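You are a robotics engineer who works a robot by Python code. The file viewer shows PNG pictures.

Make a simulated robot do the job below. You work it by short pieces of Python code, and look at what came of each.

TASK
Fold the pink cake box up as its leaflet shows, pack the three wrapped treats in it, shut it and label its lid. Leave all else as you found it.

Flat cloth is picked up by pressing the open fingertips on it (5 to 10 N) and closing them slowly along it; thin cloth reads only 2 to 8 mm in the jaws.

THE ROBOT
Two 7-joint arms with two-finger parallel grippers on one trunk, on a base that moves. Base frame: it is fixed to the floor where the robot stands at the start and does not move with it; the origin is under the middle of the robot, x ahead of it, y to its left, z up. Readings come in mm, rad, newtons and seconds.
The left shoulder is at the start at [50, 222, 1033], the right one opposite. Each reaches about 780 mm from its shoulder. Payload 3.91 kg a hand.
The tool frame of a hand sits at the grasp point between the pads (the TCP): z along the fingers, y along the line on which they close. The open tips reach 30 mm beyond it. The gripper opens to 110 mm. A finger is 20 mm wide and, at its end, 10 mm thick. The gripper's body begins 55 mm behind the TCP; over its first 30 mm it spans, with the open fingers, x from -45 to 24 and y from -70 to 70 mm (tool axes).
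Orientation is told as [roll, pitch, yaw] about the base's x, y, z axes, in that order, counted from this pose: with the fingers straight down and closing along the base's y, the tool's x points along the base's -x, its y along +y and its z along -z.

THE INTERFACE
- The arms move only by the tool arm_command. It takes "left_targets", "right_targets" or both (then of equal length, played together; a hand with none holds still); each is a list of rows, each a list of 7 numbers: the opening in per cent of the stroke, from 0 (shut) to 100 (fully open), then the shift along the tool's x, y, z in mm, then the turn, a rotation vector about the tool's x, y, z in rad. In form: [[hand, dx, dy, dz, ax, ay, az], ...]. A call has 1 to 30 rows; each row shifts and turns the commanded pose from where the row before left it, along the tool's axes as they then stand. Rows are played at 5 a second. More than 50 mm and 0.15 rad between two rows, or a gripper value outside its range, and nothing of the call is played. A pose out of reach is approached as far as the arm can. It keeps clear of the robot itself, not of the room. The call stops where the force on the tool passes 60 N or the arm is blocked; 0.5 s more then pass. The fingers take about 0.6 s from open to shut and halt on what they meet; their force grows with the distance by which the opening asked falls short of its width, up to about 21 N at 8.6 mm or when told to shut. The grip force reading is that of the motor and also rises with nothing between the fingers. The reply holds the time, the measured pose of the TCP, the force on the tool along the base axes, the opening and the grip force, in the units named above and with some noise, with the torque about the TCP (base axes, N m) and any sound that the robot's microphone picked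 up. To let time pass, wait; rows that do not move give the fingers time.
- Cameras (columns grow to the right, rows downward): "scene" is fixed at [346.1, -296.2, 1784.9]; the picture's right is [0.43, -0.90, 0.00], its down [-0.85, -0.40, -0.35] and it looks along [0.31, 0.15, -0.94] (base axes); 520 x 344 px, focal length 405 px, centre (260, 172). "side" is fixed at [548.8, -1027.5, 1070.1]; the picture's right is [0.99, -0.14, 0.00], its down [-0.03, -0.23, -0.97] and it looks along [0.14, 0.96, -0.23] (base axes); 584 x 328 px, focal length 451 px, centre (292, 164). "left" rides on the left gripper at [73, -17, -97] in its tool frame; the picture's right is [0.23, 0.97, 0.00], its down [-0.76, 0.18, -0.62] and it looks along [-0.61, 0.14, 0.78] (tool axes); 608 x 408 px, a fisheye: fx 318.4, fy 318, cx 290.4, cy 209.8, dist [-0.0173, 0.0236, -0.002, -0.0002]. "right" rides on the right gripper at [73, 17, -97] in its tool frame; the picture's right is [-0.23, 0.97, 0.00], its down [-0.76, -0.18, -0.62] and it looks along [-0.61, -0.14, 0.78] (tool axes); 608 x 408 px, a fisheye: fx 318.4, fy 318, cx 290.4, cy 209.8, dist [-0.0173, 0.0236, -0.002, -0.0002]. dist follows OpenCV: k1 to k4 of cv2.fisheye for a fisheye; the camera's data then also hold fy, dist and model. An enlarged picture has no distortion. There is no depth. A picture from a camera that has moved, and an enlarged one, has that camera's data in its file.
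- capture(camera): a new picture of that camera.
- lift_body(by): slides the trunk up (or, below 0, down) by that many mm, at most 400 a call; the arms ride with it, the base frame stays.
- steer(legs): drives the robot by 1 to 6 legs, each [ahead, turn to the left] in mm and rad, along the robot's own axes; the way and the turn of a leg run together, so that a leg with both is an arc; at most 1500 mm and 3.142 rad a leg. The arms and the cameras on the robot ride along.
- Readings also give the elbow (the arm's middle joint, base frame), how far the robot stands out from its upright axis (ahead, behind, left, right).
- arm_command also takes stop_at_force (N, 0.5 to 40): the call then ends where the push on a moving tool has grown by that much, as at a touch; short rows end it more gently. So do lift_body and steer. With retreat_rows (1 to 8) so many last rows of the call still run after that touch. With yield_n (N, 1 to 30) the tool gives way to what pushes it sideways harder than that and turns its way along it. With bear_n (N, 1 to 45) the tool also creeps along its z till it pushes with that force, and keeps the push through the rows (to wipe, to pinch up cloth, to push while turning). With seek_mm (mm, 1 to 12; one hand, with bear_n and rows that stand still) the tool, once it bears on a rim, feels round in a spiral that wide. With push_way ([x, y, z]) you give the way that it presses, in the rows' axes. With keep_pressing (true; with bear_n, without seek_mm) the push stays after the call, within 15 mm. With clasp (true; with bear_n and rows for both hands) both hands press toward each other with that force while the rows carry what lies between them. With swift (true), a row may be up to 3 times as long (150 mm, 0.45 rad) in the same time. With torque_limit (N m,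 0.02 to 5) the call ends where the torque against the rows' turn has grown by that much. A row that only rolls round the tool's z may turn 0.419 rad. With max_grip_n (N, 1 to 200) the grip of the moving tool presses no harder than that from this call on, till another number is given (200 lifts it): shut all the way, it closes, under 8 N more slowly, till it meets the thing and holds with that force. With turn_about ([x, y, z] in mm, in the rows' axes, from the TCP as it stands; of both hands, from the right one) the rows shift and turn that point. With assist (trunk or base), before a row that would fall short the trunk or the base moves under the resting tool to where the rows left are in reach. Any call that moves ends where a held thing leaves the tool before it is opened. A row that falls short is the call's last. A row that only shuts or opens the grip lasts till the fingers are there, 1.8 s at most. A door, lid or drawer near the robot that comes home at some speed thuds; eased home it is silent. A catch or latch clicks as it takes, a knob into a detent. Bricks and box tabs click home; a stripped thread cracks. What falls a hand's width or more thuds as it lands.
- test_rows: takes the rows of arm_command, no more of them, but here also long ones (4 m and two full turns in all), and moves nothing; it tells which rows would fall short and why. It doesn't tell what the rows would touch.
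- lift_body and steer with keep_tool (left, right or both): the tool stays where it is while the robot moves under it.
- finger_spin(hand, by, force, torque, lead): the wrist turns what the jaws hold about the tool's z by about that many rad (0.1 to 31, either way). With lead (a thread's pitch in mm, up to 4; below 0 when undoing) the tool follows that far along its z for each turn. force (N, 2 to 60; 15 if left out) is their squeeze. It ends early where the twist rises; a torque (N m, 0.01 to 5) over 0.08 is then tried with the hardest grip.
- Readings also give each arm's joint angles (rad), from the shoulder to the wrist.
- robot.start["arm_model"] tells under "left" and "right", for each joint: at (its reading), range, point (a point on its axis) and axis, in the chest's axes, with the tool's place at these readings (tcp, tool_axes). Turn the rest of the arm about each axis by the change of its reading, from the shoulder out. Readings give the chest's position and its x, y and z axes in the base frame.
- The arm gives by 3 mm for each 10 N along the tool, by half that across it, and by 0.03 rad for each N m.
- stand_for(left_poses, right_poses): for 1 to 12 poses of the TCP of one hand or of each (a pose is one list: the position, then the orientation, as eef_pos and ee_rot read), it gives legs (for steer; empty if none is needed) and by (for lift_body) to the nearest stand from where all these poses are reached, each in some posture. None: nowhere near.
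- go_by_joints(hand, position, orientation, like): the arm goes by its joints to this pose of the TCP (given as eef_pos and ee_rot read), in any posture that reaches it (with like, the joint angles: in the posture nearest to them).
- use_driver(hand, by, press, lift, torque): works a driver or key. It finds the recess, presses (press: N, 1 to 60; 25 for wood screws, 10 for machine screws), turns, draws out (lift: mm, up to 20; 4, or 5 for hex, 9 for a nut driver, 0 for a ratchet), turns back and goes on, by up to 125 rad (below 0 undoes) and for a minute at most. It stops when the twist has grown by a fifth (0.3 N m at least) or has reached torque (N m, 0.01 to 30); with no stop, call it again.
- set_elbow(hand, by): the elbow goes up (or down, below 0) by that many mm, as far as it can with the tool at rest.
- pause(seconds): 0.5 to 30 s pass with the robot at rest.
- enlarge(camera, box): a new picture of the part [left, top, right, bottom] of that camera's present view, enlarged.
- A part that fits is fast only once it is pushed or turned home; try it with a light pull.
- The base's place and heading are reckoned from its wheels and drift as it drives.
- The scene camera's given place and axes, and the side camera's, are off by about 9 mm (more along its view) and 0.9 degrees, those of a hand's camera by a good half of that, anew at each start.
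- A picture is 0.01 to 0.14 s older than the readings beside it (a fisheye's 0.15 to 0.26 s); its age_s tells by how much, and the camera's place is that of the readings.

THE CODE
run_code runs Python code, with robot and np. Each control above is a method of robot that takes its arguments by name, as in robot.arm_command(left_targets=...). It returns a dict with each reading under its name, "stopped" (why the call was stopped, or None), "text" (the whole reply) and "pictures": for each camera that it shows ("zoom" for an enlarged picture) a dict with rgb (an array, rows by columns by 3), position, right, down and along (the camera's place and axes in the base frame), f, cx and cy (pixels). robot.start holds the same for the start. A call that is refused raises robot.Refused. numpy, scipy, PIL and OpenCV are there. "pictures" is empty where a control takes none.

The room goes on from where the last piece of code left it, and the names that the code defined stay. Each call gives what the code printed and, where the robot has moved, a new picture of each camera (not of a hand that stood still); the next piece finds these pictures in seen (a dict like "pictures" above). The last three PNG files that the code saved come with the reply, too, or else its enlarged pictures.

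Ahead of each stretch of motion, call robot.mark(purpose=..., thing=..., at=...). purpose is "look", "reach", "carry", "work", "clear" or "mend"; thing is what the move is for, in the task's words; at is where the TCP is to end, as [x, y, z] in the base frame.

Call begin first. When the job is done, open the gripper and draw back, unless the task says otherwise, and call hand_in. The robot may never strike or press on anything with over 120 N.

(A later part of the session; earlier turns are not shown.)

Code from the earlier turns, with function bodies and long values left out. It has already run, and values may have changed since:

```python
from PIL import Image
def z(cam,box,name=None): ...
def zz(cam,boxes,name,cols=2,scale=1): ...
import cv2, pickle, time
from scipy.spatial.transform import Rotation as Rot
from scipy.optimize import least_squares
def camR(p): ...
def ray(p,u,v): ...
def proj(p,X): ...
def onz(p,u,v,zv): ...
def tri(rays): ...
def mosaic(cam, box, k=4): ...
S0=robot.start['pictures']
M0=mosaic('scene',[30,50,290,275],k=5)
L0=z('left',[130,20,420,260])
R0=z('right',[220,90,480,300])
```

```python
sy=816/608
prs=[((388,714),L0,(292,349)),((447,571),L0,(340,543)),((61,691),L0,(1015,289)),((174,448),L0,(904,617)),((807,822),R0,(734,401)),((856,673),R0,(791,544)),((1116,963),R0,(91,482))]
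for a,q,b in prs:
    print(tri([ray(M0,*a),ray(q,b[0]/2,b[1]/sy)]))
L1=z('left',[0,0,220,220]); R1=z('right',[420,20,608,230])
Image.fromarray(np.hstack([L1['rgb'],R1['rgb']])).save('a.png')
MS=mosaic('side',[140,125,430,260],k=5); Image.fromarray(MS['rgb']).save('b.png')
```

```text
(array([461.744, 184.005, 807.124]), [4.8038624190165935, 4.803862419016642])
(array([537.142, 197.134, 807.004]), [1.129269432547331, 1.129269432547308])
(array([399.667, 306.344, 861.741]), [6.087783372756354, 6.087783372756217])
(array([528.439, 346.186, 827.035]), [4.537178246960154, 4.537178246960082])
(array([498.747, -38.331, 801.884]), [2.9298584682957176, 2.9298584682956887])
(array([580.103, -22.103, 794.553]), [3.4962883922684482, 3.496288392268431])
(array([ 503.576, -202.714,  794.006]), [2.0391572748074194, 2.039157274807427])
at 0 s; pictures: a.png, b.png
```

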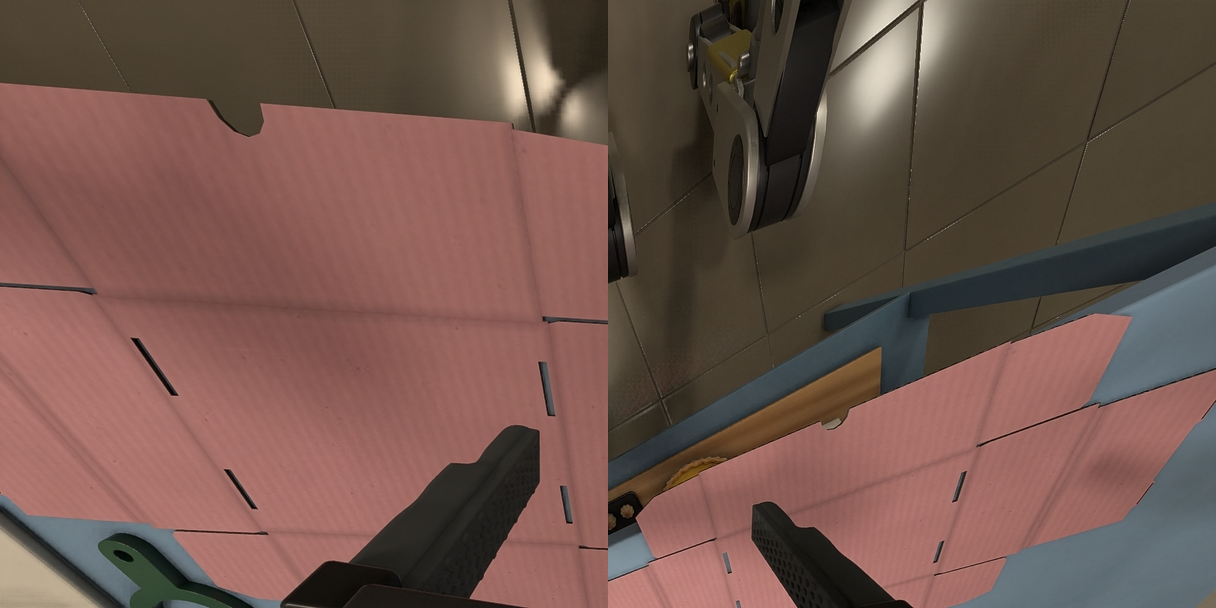

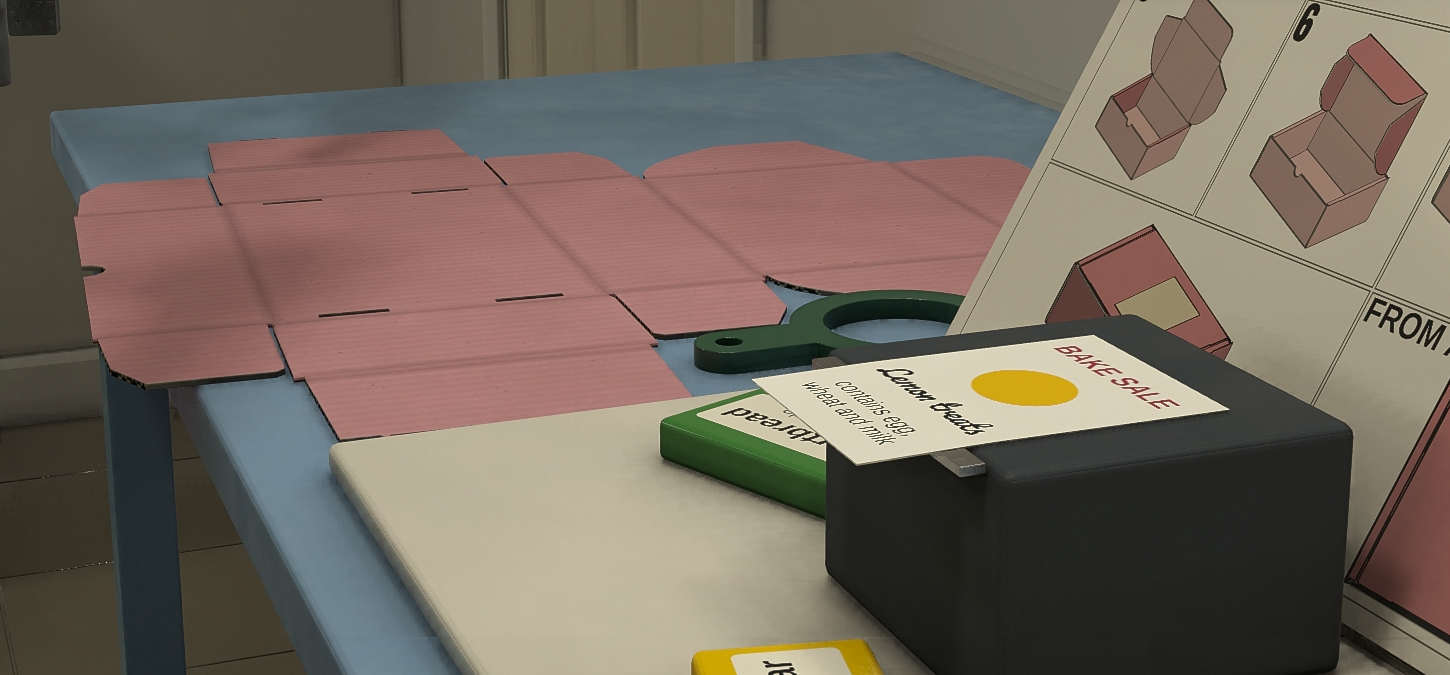

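```python
def h(a): return (a[0]/2,a[1]/sy)
def r1(a): return (a[0]-608,a[1])
obs={
'sLn':[(M0,(388,714)),(L0,h((292,349))),(L1,(546,389)),(R1,r1((959,487))),(MS,(292,202))],
'sLf':[(M0,(447,571)),(L0,h((340,543))),(L1,(567,504)),(R1,r1((938,551))),(MS,(440,191))],
'sRn':[(M0,(807,822)),(R0,h((734,401))),(L1,(154,366)),(R1,r1((727,563))),(MS,(354,313))],
'sRf':[(M0,(856,673)),(R0,h((791,544))),(L1,(241,489)),(MS,(529,297))],
'iLf':[(M0,(61,691)),(L0,h((1015,289))),(MS,(208,144))],
'iLb':[(M0,(174,448)),(L0,h((904,617))),(MS,(440,129)),(R1,r1((1131,519)))],
'iRf':[(M0,(1116,963)),(R0,h((91,482))),(MS,(340,439))],
'oLf':[(M0,(205,743)),(L0,h((656,249))),(R1,r1((1100,405)))],
'oLb':[(M0,(324,472)),(L0,h((636,620)))],
'oRf':[(M0,(951,936)),(R0,h((361,401))),(MS,(293,380))],
'fL':[(M0,(295,928)),(L1,(512,123)),(R1,r1((1010,343))),(MS,(75,216))],
'fR':[(R0,h((597,118))),(MS,(92,342))],
'eL':[(M0,(173,857)),(R1,r1((1133,317)))],
'eR':[(R0,h((305,258))),(MS,(147,385))],
}
for q,n in ((M0,'scene'),(MS,'side'),(L0,'left'),(L1,'left'),(R0,'right'),(R1,'right')): q['cam']=n
CAL={n:np.zeros(6) for n in('scene','side','left','right')}
def cal(p,c=None,cam=None):
    c=CAL[cam or p['cam']] if c is None else c
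    R=camR(p); q=dict(p); R2=R@Rot.from_rotvec(c[3:]).as_matrix()
    q['position']=np.array(p['position'])+R@c[:3]; q['right'],q['down'],q['along']=R2.T
    return q
names=list(obs); cams=['scene','side','left','right']
def toolR(rpy): return Rot.from_euler('xyz',rpy).as_matrix()@np.diag([-1.,1,-1])
def res(x):
    C={n:x[6*i:6*i+6] for i,n in enumerate(cams)}; hh=x[24]; P=x[25:].reshape(-1,2)
    r=[]
    for n,xy in zip(names,P):
        for q,uv in obs[n]:
            r+=list((proj(cal(q,C[q['cam']]),[xy[0],xy[1],hh])-uv)/1.5)
    for n in cams:
        s=1 if n in('scene','side') else .55
        r+=list(C[n][:3]/(np.array([5,5,8])*s))+list(C[n][3:]/(0.009*s))
    return np.array(r)
x0=np.r_[np.zeros(24),800,np.ravel([onz(obs[n][0][0],*obs[n][0][1],800)[:2] for n in names])]
sol=least_squares(res,x0,x_scale='jac',loss='soft_l1')
x=sol.x; print(x[:24].reshape(4,6),x[24]); print(np.round(res(x),1))
cov=np.linalg.inv(sol.jac.T@sol.jac); print(np.sqrt(np.diag(cov))[24:29])
for n,xy in zip(names,x[25:].reshape(-1,2)): print(n,xy)
for i,n in enumerate(cams): CAL[n]=x[6*i:6*i+6].copy()
# fingertips
for hand,q in(('left',L0),('right',R0)):
    Rt=toolR(robot.start[hand+'_ee_rot']); T=np.array(robot.start[hand+'_eef_pos'])
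    for s in(-1,1):
        print(hand,s,[ (proj(cal(q),T+Rt@[xx,s*55,30])*[2,sy]).round() for xx in(-10,10)],[ (proj(q,T+Rt@[xx,s*55,30])*[2,sy]).round() for xx in(-10,10)])
```

```text
[[ 2.573  0.561 21.021  0.002  0.008  0.01 ]
 [ 4.763 -1.334  0.675 -0.003  0.004  0.002]
 [ 1.478 -0.715 -3.072  0.001  0.002 -0.002]
 [-0.468  0.149 -0.304 -0.001 -0.007  0.002]] 782.949266789403
[ 0.7  0.8  0.1  0.1  0.8 -0.1  0.2  0.1  0.1  0.1  0.1  0.6  0.3 -0.1 -0.3  0.3  0.8  1.   0.2  0.   0.2 -0.1  0.1  0.1  0.1  0.2  0.1 -0.2 -0.3  0.2 -0.2
  0.2  0.3  0.3 -0.2 -0.1  0.3  0.3  0.3  0.   0.3 -0.3  0.3  0.1 -0.5 -0.3  0.3 -0.3 -0.7 -0.3 -3.8  1.4 -0.1 -0.1 -0.  -0.5  0.3  0.7 -0.1 -0.2 -0.4  0.3
  0.1 -0.9 -0.4 -0.1 -0.5  0.   0.1  0.2 -0.2 -0.2  0.2 -1.3  0.1 -1.1 -0.2 -0.1  0.1 -0.6 -0.1  0.6 -0.2 -0.  -0.  -1.3 -0.2 -0.1 -0.2 -0.1  0.2  0.4 -0.4
  0.   0.5  0.1  2.6  0.3  0.9  1.1  1.  -0.3  0.1 -0.3  0.4  0.3  0.5 -0.3 -0.7  0.3  0.4 -0.3 -0.2  0.1 -0.1 -0.2 -1.5  0.4]
[3.183 2.811 2.684 3.043 2.813]
sLn [474.056 179.342]
sLf [553.392 193.519]
sRn [512.946 -39.501]
sRf [592.308 -25.414]
iLf [415.807 337.662]
iLb [553.897 363.308]
iRf [ 512.938 -208.781]
oLf [423.034 255.984]
oLb [575.122 283.054]
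oRf [ 491.313 -130.19 ]
fL [362.604 163.429]
fR [402.325 -63.64 ]
eL [366.899 237.347]
eR [ 432.855 -130.5  ]
left -1 [array([274., 510.]), array([274., 420.])] [array([279., 504.]), array([279., 412.])]
left 1 [array([1010.,  607.]), array([1068.,  534.])] [array([1029.,  602.]), array([1089.,  528.])]
right -1 [array([-86., 436.]), array([-156.,  347.])] [array([-100.,  437.]), array([-171.,  348.])]
right 1 [array([803., 318.]), array([805., 208.])] [array([790., 320.]), array([791., 211.])]
at 0 s; pictures: none, as the robot has not moved
```

```python
FT=[z('left',[120,105,200,185]),z('left',[370,160,450,240]),z('right',[140,160,220,240]),z('right',[395,105,475,185])]
for q,n in zip(FT,['left','left','right','right']): q['cam']=n
Image.fromarray(np.vstack([np.hstack([FT[0]['rgb'],FT[1]['rgb']]),np.hstack([FT[2]['rgb'],FT[3]['rgb']])])).point(lambda v:min(255,int(255*(v/255)**0.6))).save('a.png')
print([q['rgb'].shape for q in FT])
zz('side',[[100,60,220,150]],'b.png',cols=1,scale=2)
```

```text
[(608, 608, 3), (608, 608, 3), (608, 608, 3), (608, 608, 3)]
at 0 s; pictures: a.png, b.png
```

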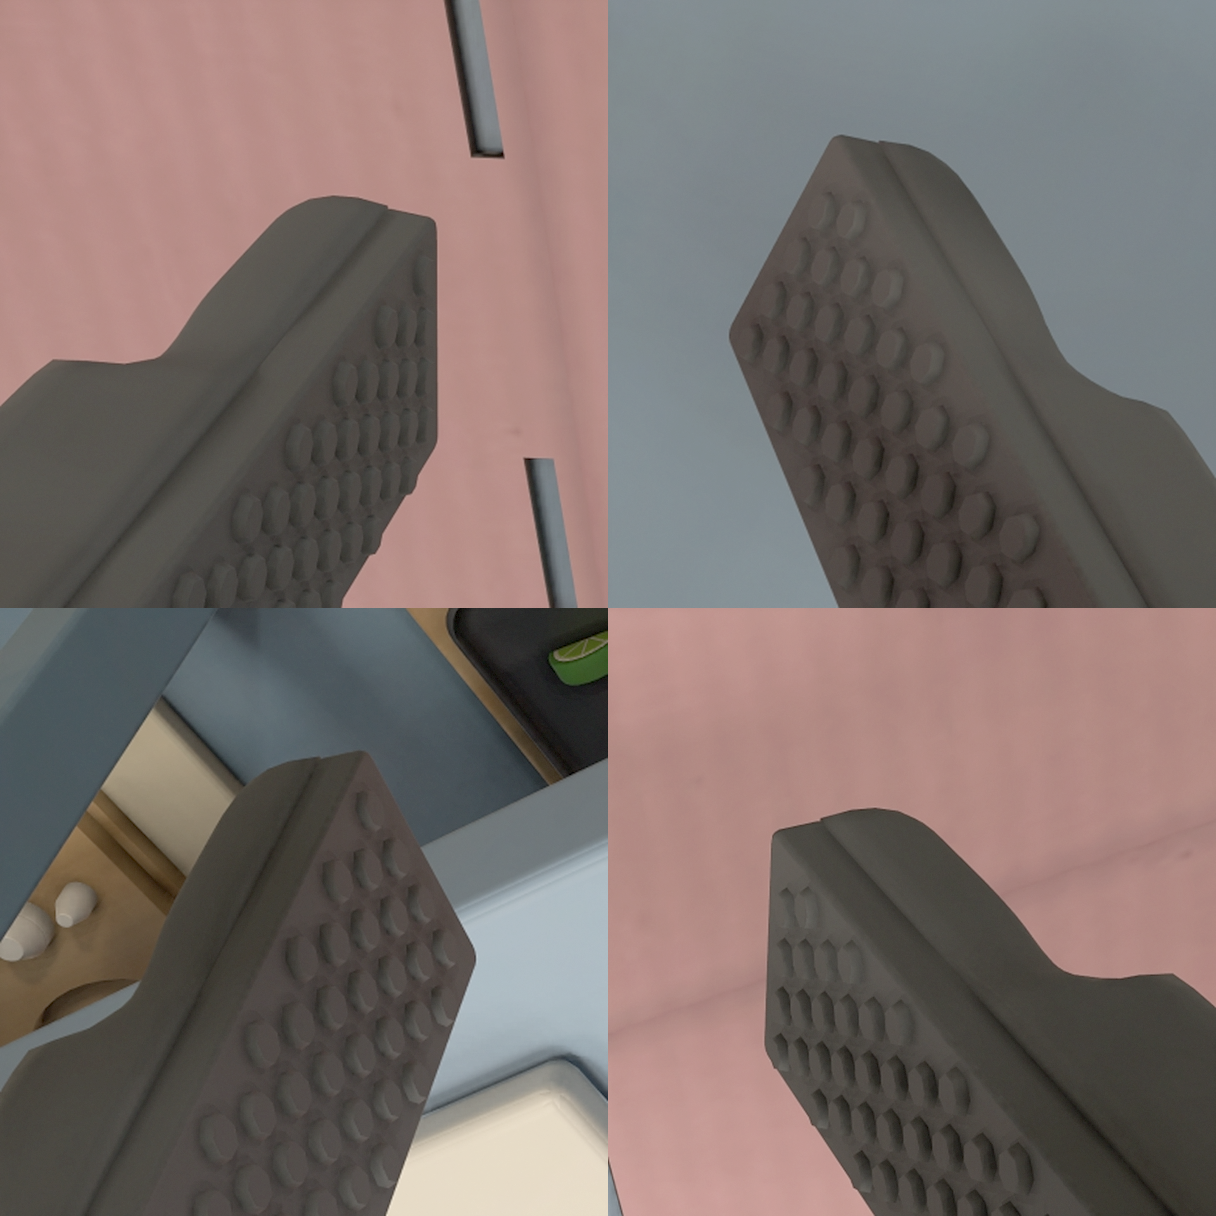

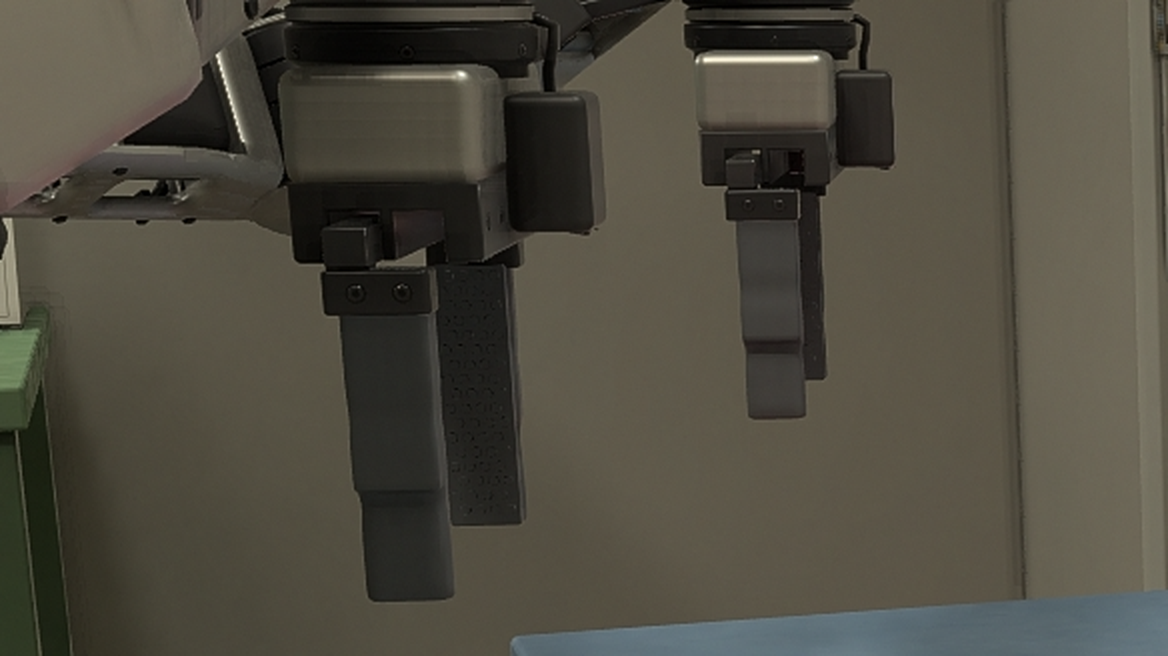

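```python
SZ=z('side',[100,60,220,150]); SZ['cam']='side'
def tp(hand,v,st=robot.start): return np.array(st[hand+'_eef_pos'])+toolR(st[hand+'_ee_rot'])@np.array(v,float)
known=[(FT[0],(437,219),'left',(10,-55,30),5),(FT[0],(437,443),'left',(-10,-55,30),5),
(FT[1],(837-608,133),'left',(10,55,30),5),(FT[1],(728-608,336),'left',(-10,55,30),5),
(FT[2],(366,749-608),'right',(10,-55,30),5),(FT[2],(477,957-608),'right',(-10,-55,30),5),
(FT[3],(773-608,830-608),'right',(10,55,30),5),(FT[3],(764-608,1047-608),'right',(-10,55,30),5),
(SZ,(411/2,601/2),'right',(0,-61,30),2),(SZ,(524/2,523/2),'right',(-10,55,30),2),(SZ,(777/2,418/2),'left',(0,-61,30),2),(SZ,(826/2,379/2),'left',(-10,55,30),2),
(M0,(205,663),'left',(0,-62,30),4)]
def res2(x):
    C={n:x[6*i:6*i+6] for i,n in enumerate(cams)}
    r=list(res(x))
    for q,uv,hand,v,s in known: r+=list((proj(cal(q,C[q['cam']]),tp(hand,v))-uv)/s)
    return np.array(r)
sol=least_squares(res2,x,x_scale='jac',loss='soft_l1'); x=sol.x
print(x[:24].reshape(4,6),x[24]); print(np.round(res2(x)[-50:],1)); print(np.abs(res2(x)[:-50]).mean())
cov=np.linalg.inv(sol.jac.T@sol.jac); print(np.sqrt(np.diag(cov))[24:29])
PT={n:xy for n,xy in zip(names,x[25:].reshape(-1,2))}; print(PT)
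for i,n in enumerate(cams): CAL[n]=x[6*i:6*i+6].copy()
HB=x[24]
c0=(PT['sLn']+PT['sLf']+PT['sRn']+PT['sRf'])/4
d=(PT['sLn']+PT['sLf']-PT['sRn']-PT['sRf']); yaw0=np.arctan2(d[1],d[0])-np.pi/2; print(c0,np.degrees(yaw0))
from PIL import ImageDraw
def ortho(p,c,yaw,zv,ur,vr,s=2,grid=20):
    # u along box x (up in picture), v along box y (left in picture)
    us=np.arange(ur[1],ur[0],-1/s); vs=np.arange(vr[1],vr[0],-1/s)
    V,U=np.meshgrid(vs,us); X=np.stack([c[0]+U*np.cos(yaw)-V*np.sin(yaw),c[1]+U*np.sin(yaw)+V*np.cos(yaw),U*0+zv],-1)
    uv=proj(p,X).astype(np.float32)
    im=Image.fromarray(cv2.remap(p['rgb'],uv[...,0],uv[...,1],cv2.INTER_CUBIC)); dr=ImageDraw.Draw(im,'RGBA')
    if grid:
        for u in range(int(np.ceil(ur[0]/grid))*grid,int(ur[1]),grid):
            y=(ur[1]-u)*s; dr.line([0,y,im.width,y],fill=(255,255,255,50)); dr.text((2,y-10),str(u),fill=(255,255,0))
        for v in range(int(np.ceil(vr[0]/grid))*grid,int(vr[1]),grid):
            xx=(vr[1]-v)*s; dr.line([xx,0,xx,im.height],fill=(255,255,255,50)); dr.text((xx+2,2),str(v),fill=(255,255,0))
    return im
ortho(cal(M0),c0,yaw0,HB,(-180,400),(-320,320),s=2.2).save('a.png')
```

```text
[[ 3.946  0.991 18.204  0.001  0.01   0.014]
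 [ 1.787  0.108 -9.057 -0.003  0.009  0.003]
 [ 1.373  0.073 -1.431  0.004 -0.001  0.001]
 [-5.342 -2.891  2.419 -0.005 -0.001  0.009]] 780.6989726990611
[ 0.8  0.2  2.3  0.1  1.1  1.6  0.4  0.  -1.1 -0.4  1.   0.3  0.5  0.  -0.3  0.9 -0.2  0.2 -1.9 -1.1  0.5 -1.  -0.1  1.8  0.2 -0.6  0.4  1.7  0.  -0.7 -0.6
  0.8 -0.1 -1.4  0.8  0.3 -0.7 -0.9 -0.4  1.5  0.  -0.8 -0.9 -0.  -0.  -0.6 -0.6 -0.4 -0.  -1.2]
0.39124085664029434
[0.89  0.792 0.604 1.03  0.676]
{'sLn': array([475.068, 178.426]), 'sLf': array([554.801, 192.376]), 'sRn': array([513.098, -41.822]), 'sRf': array([592.964, -27.83 ]), 'iLf': array([417.224, 337.701]), 'iLb': array([556.009, 362.713]), 'iRf': array([ 512.152, -211.292]), 'oLf': array([424.114, 255.757]), 'oLb': array([576.922, 282.054]), 'oRf': array([ 490.775, -132.625]), 'fL': array([363.01 , 162.676]), 'fR': array([401.758, -66.297]), 'eL': array([367.631, 237.08 ]), 'eR': array([ 431.989, -132.87 ])}
[533.983  75.287] 9.814454698464404
at 0 s; pictures: a.png
```

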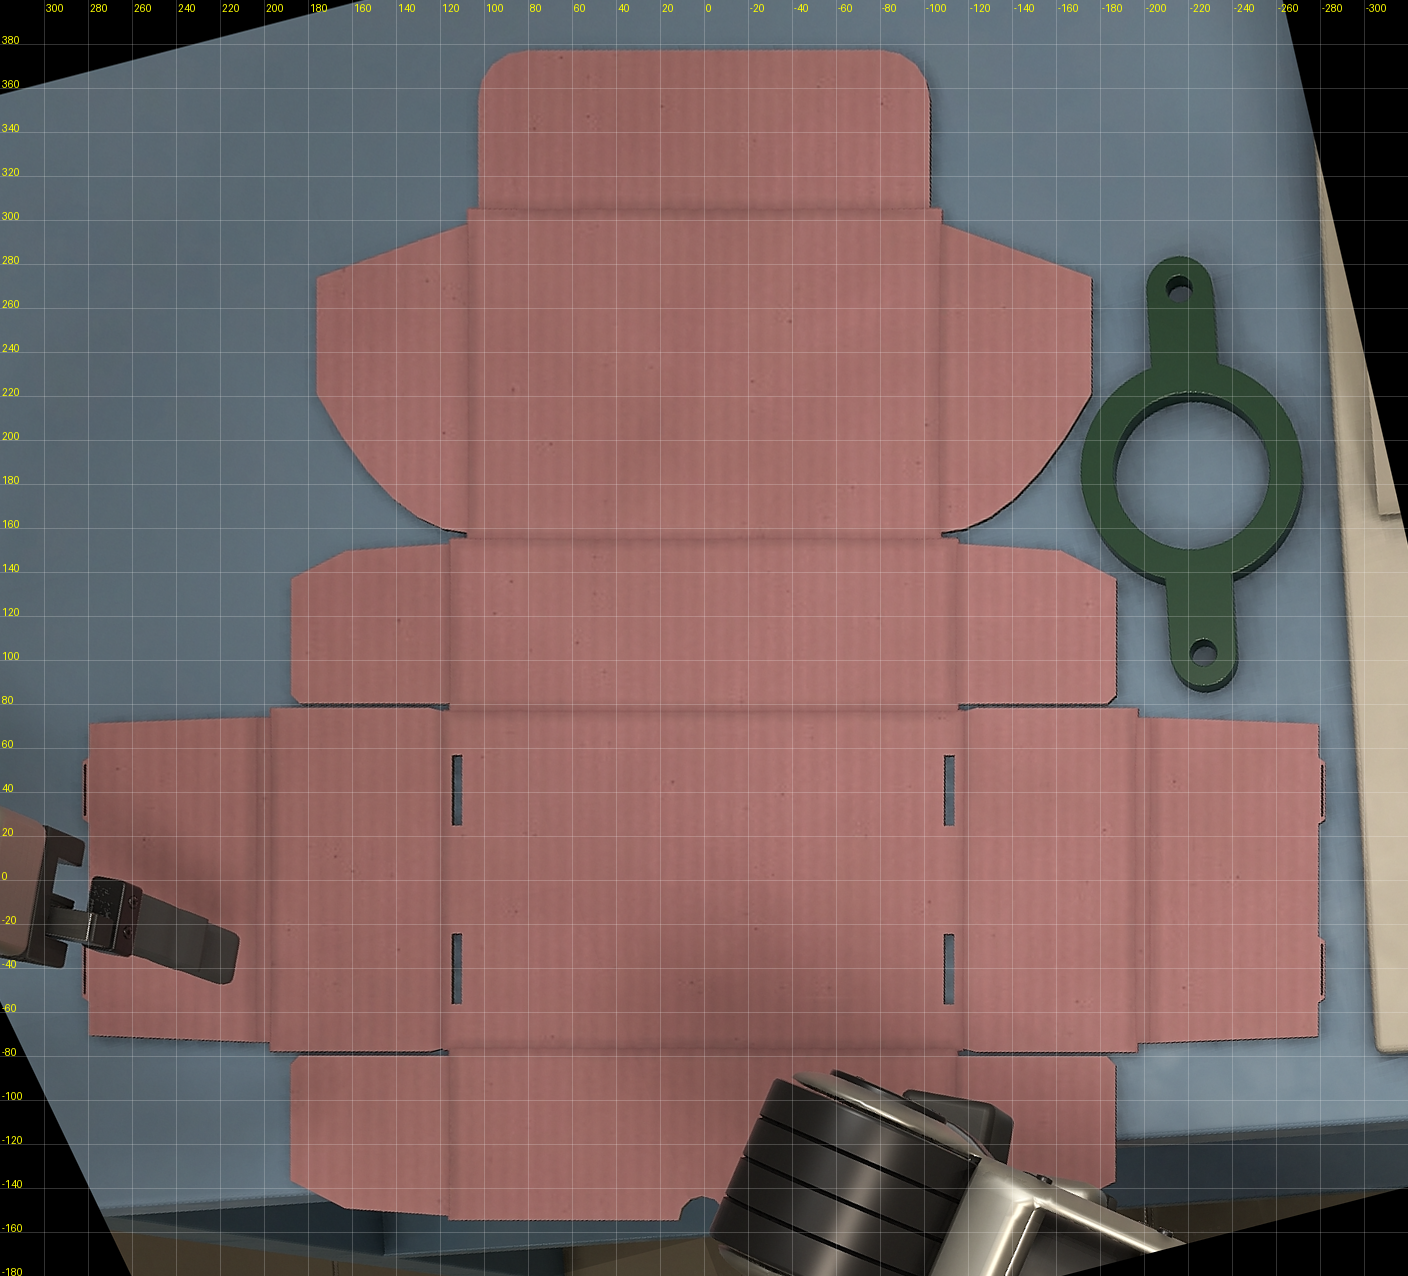

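```python
M1=mosaic('scene',[255,30,520,300],k=4); M1['cam']='scene'; Image.fromarray(M1['rgb']).save('a.png')
MS1=mosaic('side',[190,50,584,328],k=3.5); MS1['cam']='side'; Image.fromarray(MS1['rgb']).save('b.png')
zz('side',[[505,190,575,260],[150,180,230,225]],'c.png',cols=1,scale=2)
```

```text
at 0 s; pictures: a.png, b.png, c.png
```

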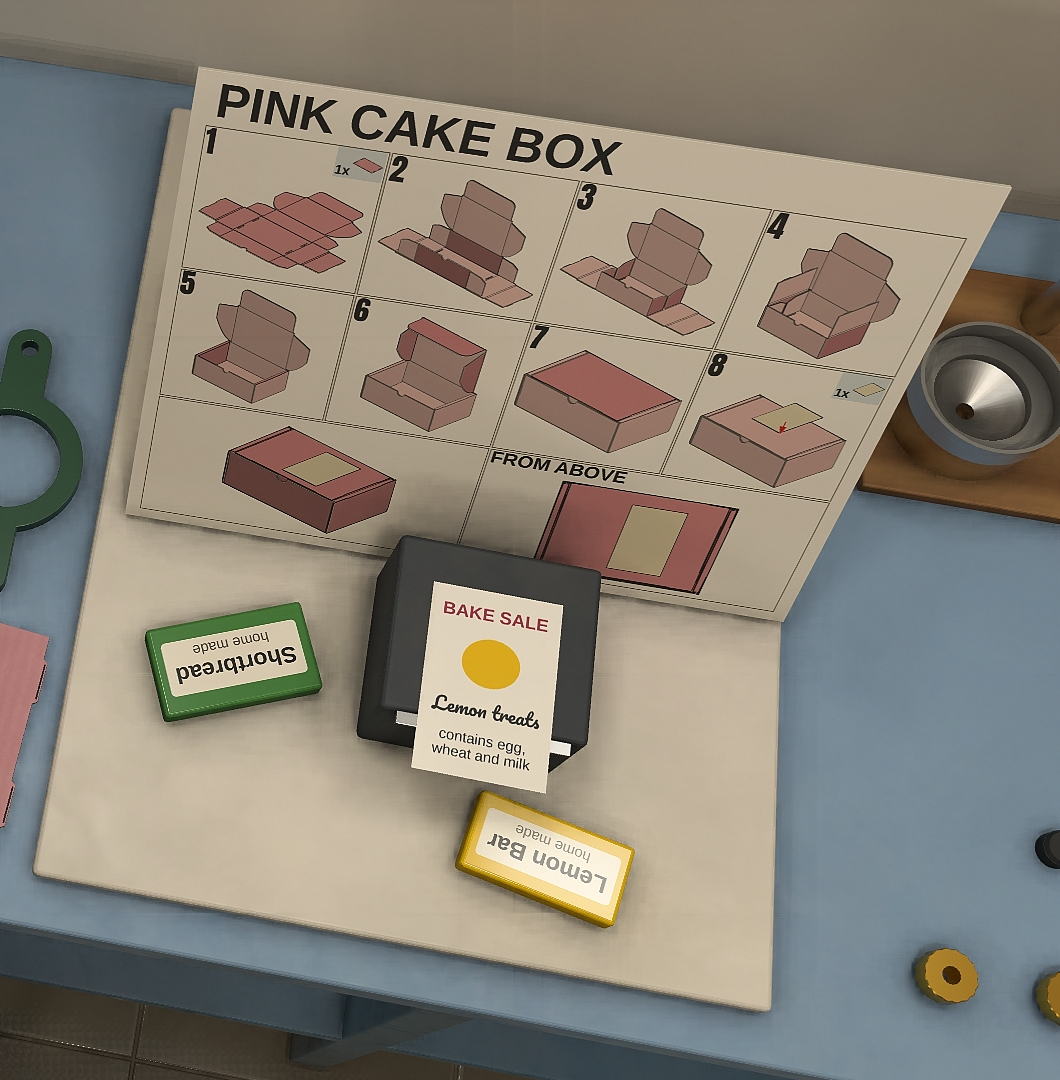

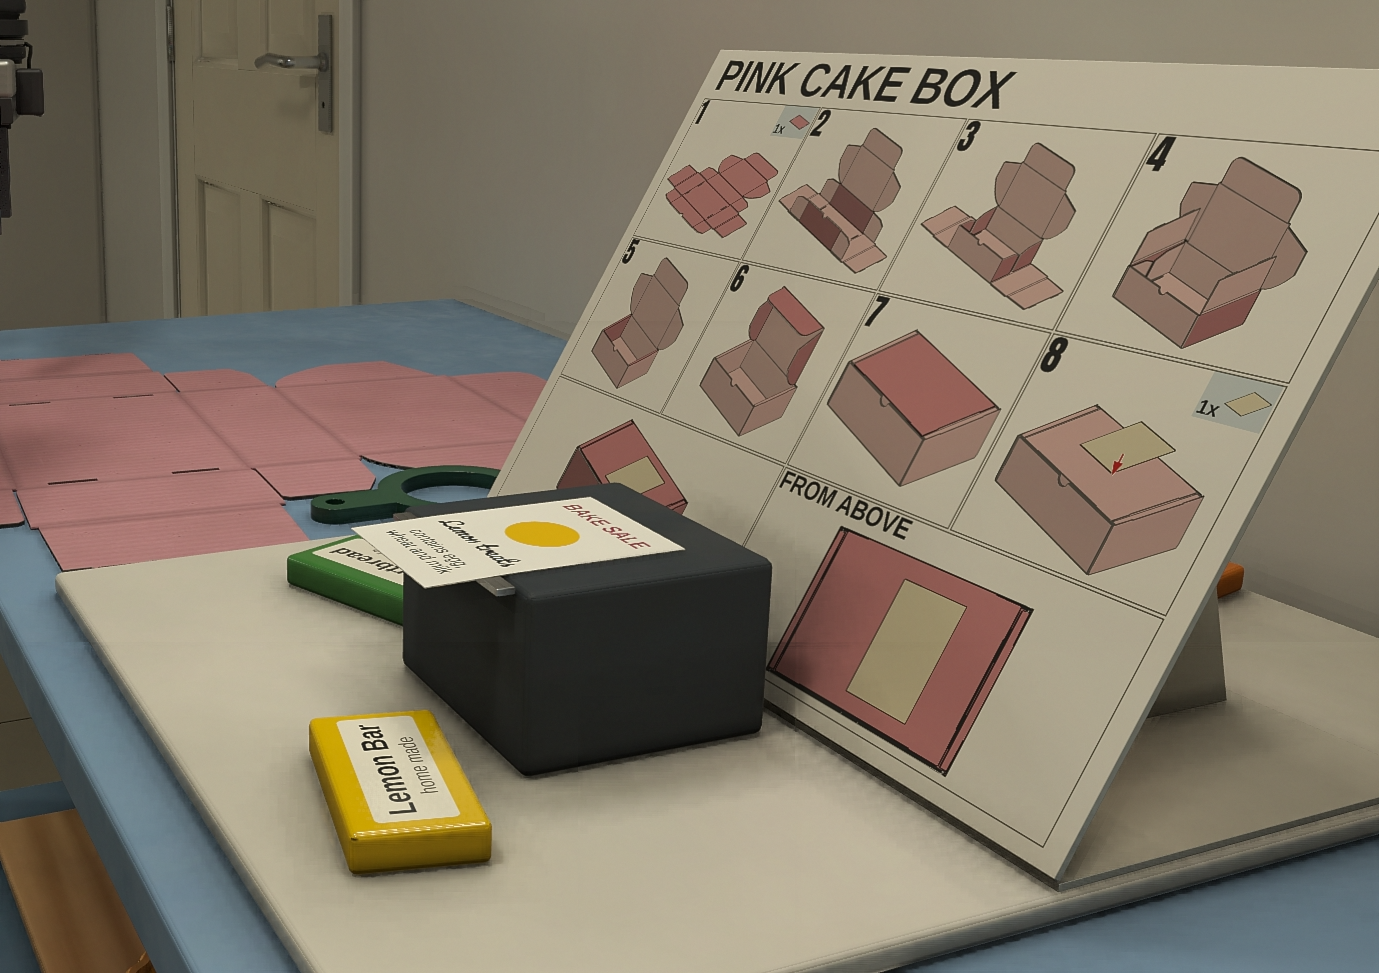

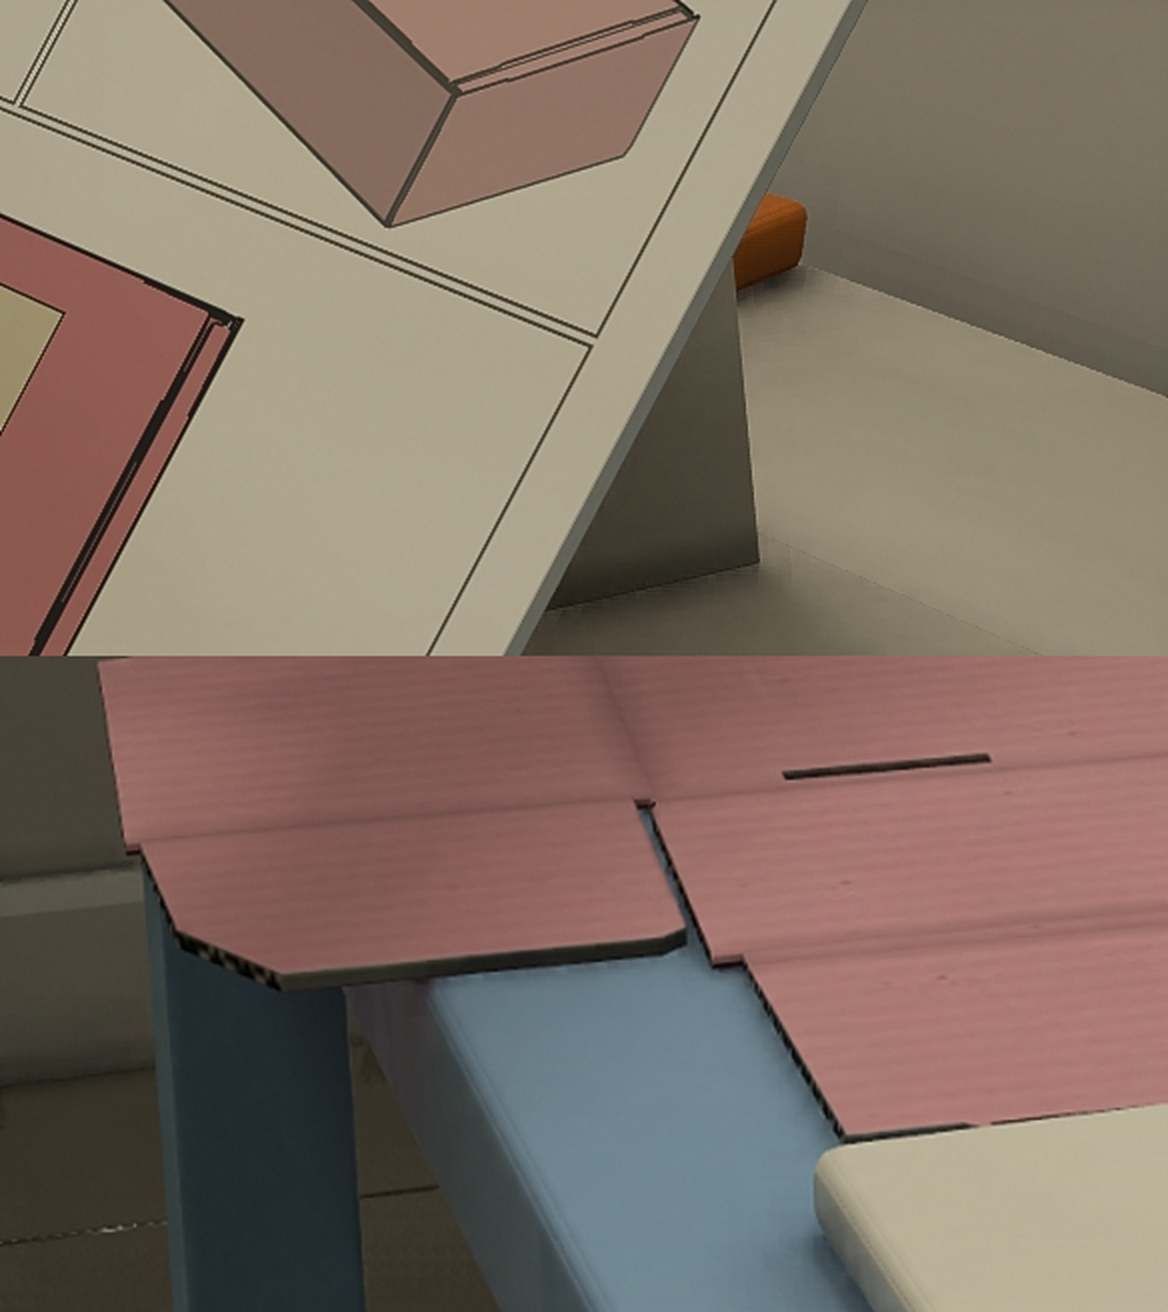

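```python
cM1,cMS1=cal(M1),cal(MS1)
pp={'board FL':((35,872),(57,575)),'leaf TL':((199,67),(721,50)),'leaf BR':((783,622),(1057,878)),
'label FL':((411,767),(352,526)),'label FR':((546,793),(424,587)),'label BL':((434,582),(590,497)),'label BR':((563,605),(685,549)),
'disp BRtop':((601,572),(771,562)),'disp BLtop':((402,537),(620,483)),
'lemon FR top':((614,924),(351,842)),'lemon BR top':((634,851),(491,828)),'lemon BL top':((483,792),(430,711)),'lemon FL top':((459,860),(310,720)),
'green FL top':((165,714),(288,558)),'step2 corner':((390,154),(821,109)),'s7 corner':((609,452),(908,486)),'s8':((776,488),(1088,574))}
W={}
for k,(a,b) in pp.items():
    X,e=tri([ray(cM1,*a),ray(cMS1,*b)]); W[k]=X; print(k,X.round(1),np.round(e,1))
zb=W['board FL'][2]
for k,a in {'board FR':(770,1008),'board BL':(173,109),'leaf BL':(126,514),'tab edge':(0,922),'tab edge2':(800,1060),'wall':(0,57),'wall2':(1050,217)}.items():
    print(k,onz(cM1,*a,zb if 'board' in k or 'leaf' in k else 779).round(1))
print('orange',onz(cMS1,1241,590,zb),onz(cMS1,1218,600,zb),'board back edge',onz(cMS1,1245,592,zb),onz(cMS1,1379,637,zb),'strut',onz(cMS1,1226,700,zb+3),onz(cMS1,1150,716,zb+3),onz(cMS1,1379,797,zb+3))
S=dict(S0['scene']);S['cam']='scene';cS=cal(S)
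print('table',onz(cS,59.5,14,779),onz(cS,0,213,779),onz(cS,12,112,779),onz(cS,300,268,779))
print('leaf TR',onz(cM1,1011,185,W['leaf TL'][2]))
```

```text
board FL [ 509.9 -241.   788.8] [0.3 0.3]
leaf TL [ 890.4 -162.  1054.8] [0.8 0.8]
leaf BR [ 846.7 -608.6  797. ] [0.1 0.1]
label FL [ 640.  -416.1  866. ] [0.6 0.6]
label FR [ 656.7 -490.8  865.7] [0. 0.]
label BL [ 750.8 -391.2  866.1] [0. 0.]
label BR [ 768.  -465.2  866.3] [0.4 0.4]
disp BRtop [ 798.1 -479.8  864.4] [0.4 0.4]
disp BLtop [ 772.3 -364.6  863.3] [0.9 0.9]
lemon FR top [ 618.6 -564.3  804.8] [0.4 0.4]
lemon BR top [ 666.  -562.7  804.8] [0.6 0.6]
lemon BL top [ 663.1 -469.   805. ] [0.9 0.9]
lemon FL top [ 616.6 -469.   805. ] [0.6 0.6]
green FL top [ 628.3 -275.3  803.9] [0.1 0.1]
step2 corner [ 901.8 -271.9 1027.5] [0.3 0.3]
s7 corner [ 864.2 -457.5  885.5] [0.5 0.5]
s8 [ 883.1 -555.2  882. ] [0.9 0.9]
board FR [ 614.3 -666.7  788.8]
board BL [1050.9 -108.3  788.8]
leaf BL [ 746.8 -200.2  788.8]
tab edge [ 475.  -233.5  779. ]
tab edge2 [ 595.2 -694.2  779. ]
wall [1047.4   27.2  779. ]
wall2 [1230.7 -708.4  779. ]
orange [1107.143 -354.271  788.765] [1086.021 -365.414  788.765] board back edge [1107.17  -357.187  788.765] [1128.161 -420.928  788.765] strut [1004.364 -480.129  791.765] [ 962.704 -489.694  791.765] [1002.381 -566.189  791.765]
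table [902.959 613.621 779.   ] [319.382 397.226 779.   ] [566.92  542.087 779.   ] [ 503.224 -339.077  779.   ]
leaf TR [ 996.601 -571.382 1054.797]
at 0 s; pictures: none, as the robot has not moved
```

```python
RA=z('right',[100,0,608,160]); RA['cam']='right'; LA=z('left',[0,0,608,100]); LA['cam']='left'
g=lambda a:(255*(a/255.)**0.6).astype(np.uint8)
Image.fromarray(g(np.hstack([RA['rgb'],LA['rgb']]))).resize((1824,912),Image.LANCZOS).save('a.png')
print({a:b for a,b in RA.items() if a!='rgb'})
MS2=mosaic('side',[0,0,270,328],k=3.5); MS2['cam']='side'; Image.fromarray(g(MS2['rgb'])).save('b.png')
M2=mosaic('scene',[0,200,400,344],k=3.5); M2['cam']='scene'; Image.fromarray(g(M2['rgb'])).save('c.png')
```

```text
{'position': array([ 312.8, -101.2, 1044.2]), 'right': array([ 0.227,  0.974, -0.   ]), 'down': array([ 0.762, -0.177,  0.622]), 'along': array([ 0.606, -0.141, -0.783]), 'f': 204.4, 'cx': 169.4, 'cy': 438.2, 'age_s': 0.19, 'cam': 'right'}
at 0 s; pictures: a.png, b.png, c.png
```

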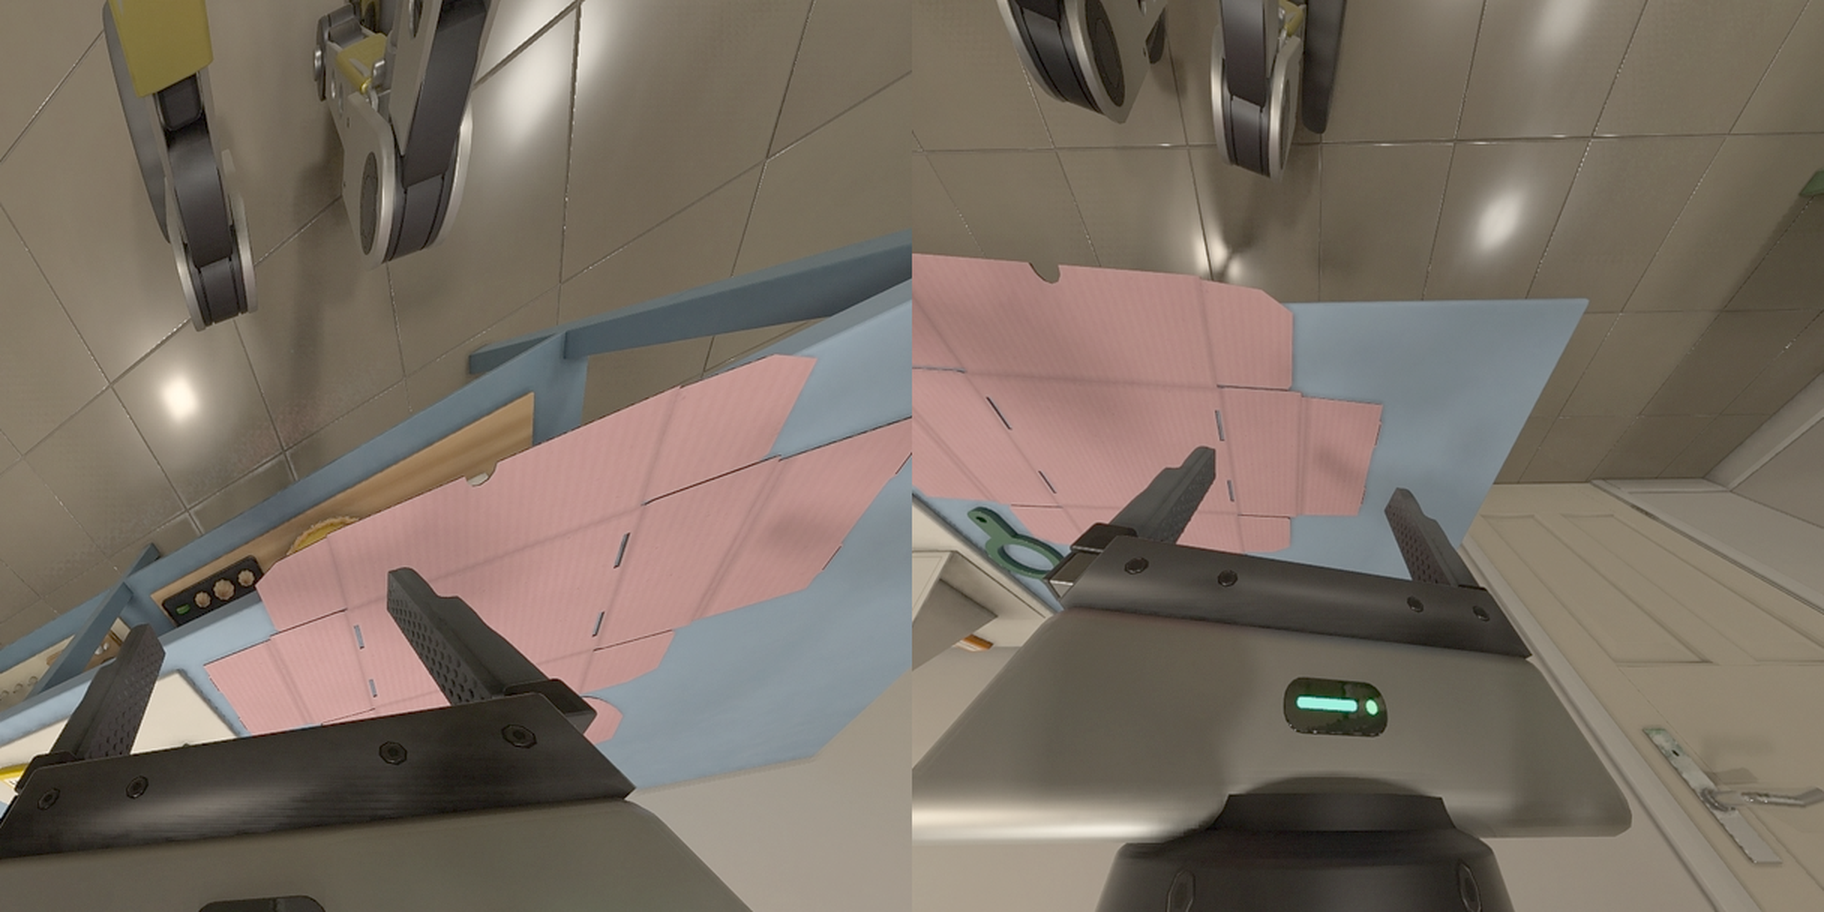

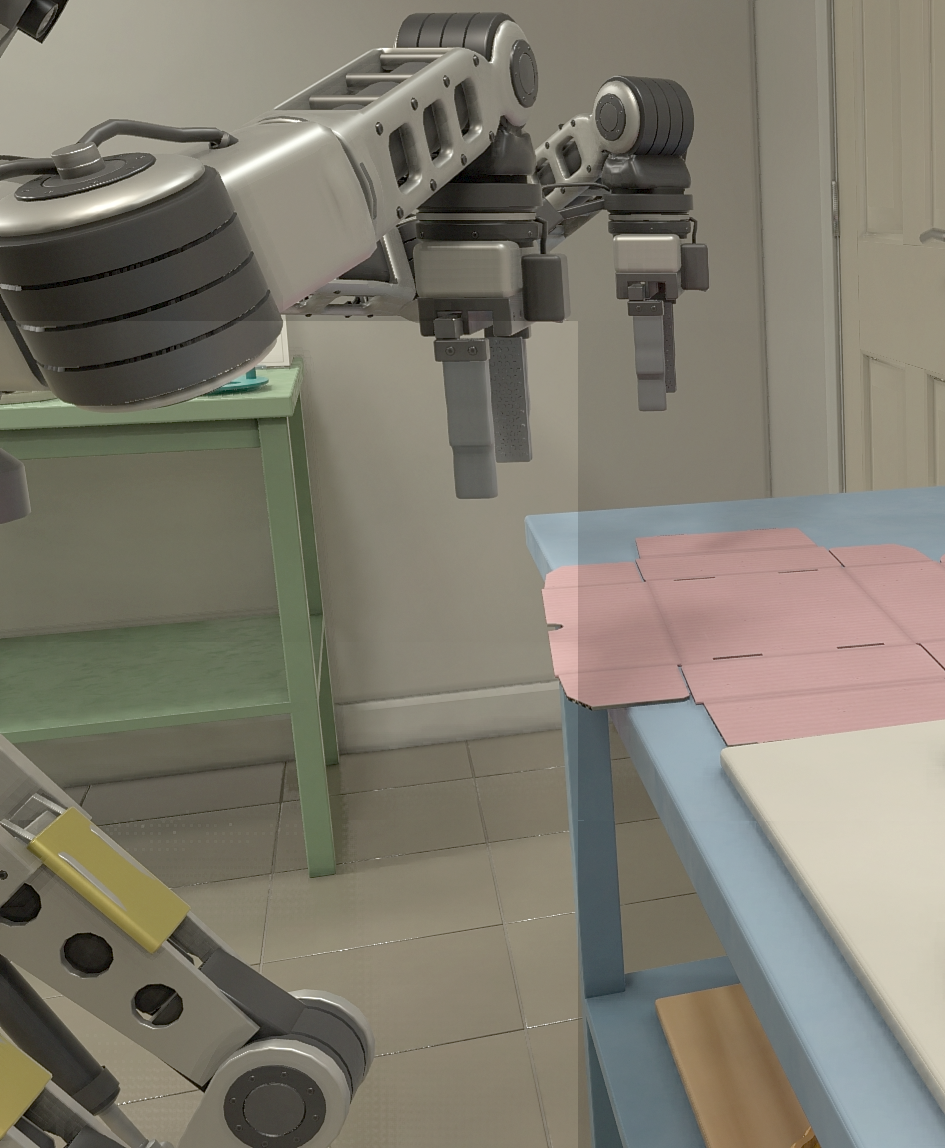

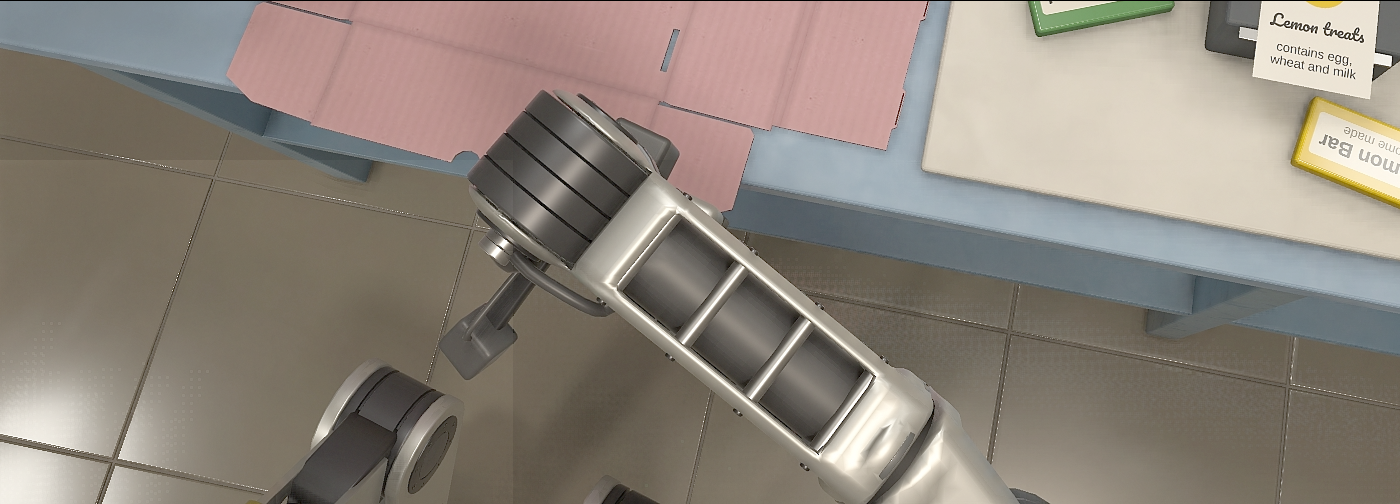

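```python
LB=z('left',[0,270,70,340]); LB['cam']='left'
Image.fromarray(g(LB['rgb'])).resize((1216,1216),Image.LANCZOS).save('a.png')
cRA,cLA,cMS2,cM2=cal(RA),cal(LA),cal(MS2),cal(M2)
print('left knee',tri([ray(cRA,405/1.5,250/1.5),ray(cM2,410,385),ray(cMS2,370,1040)]))
print('right knee',tri([ray(cRA,228/1.5,322/1.5),ray(cLA,(1100-912)/1.5,105/1.5)]))
print('left knee',tri([ray(cRA,405/1.5,250/1.5),ray(cLA,(1248-912)/1.5,170/1.5)]))
print('leg foot',onz(cRA,470/1.5,362/1.5,0),onz(cM2,368,180,0),onz(cM2,1147,330,0))
print('shelf',tri([ray(cRA,558/1.5,333/1.5),ray(cMS2,586,998)]))
print('stalk',tri([ray(cM2,480,345),ray(cMS2,35,18)]))
```

```text
left knee (array([209.28 , 113.447, 442.357]), [4.563138018403931, 5.684909572454339, 8.7736327830354])
right knee (array([ 195.81 , -115.686,  370.777]), [6.2658881571650875, 6.265888157165053])
left knee (array([206.214, 117.658, 418.051]), [4.011412749704537, 4.011412749704552])
leg foot [344.947 436.669   0.   ] [339.785 425.356   0.   ] [ 569.663 -518.77     0.   ]
shelf (array([333.805, 413.845, 306.177]), [2.2852166974390378, 2.285216697439081])
stalk (array([ 253.603, -148.715, 1156.927]), [60.197995833619174, 60.19799583361916])
at 0 s; pictures: a.png
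```

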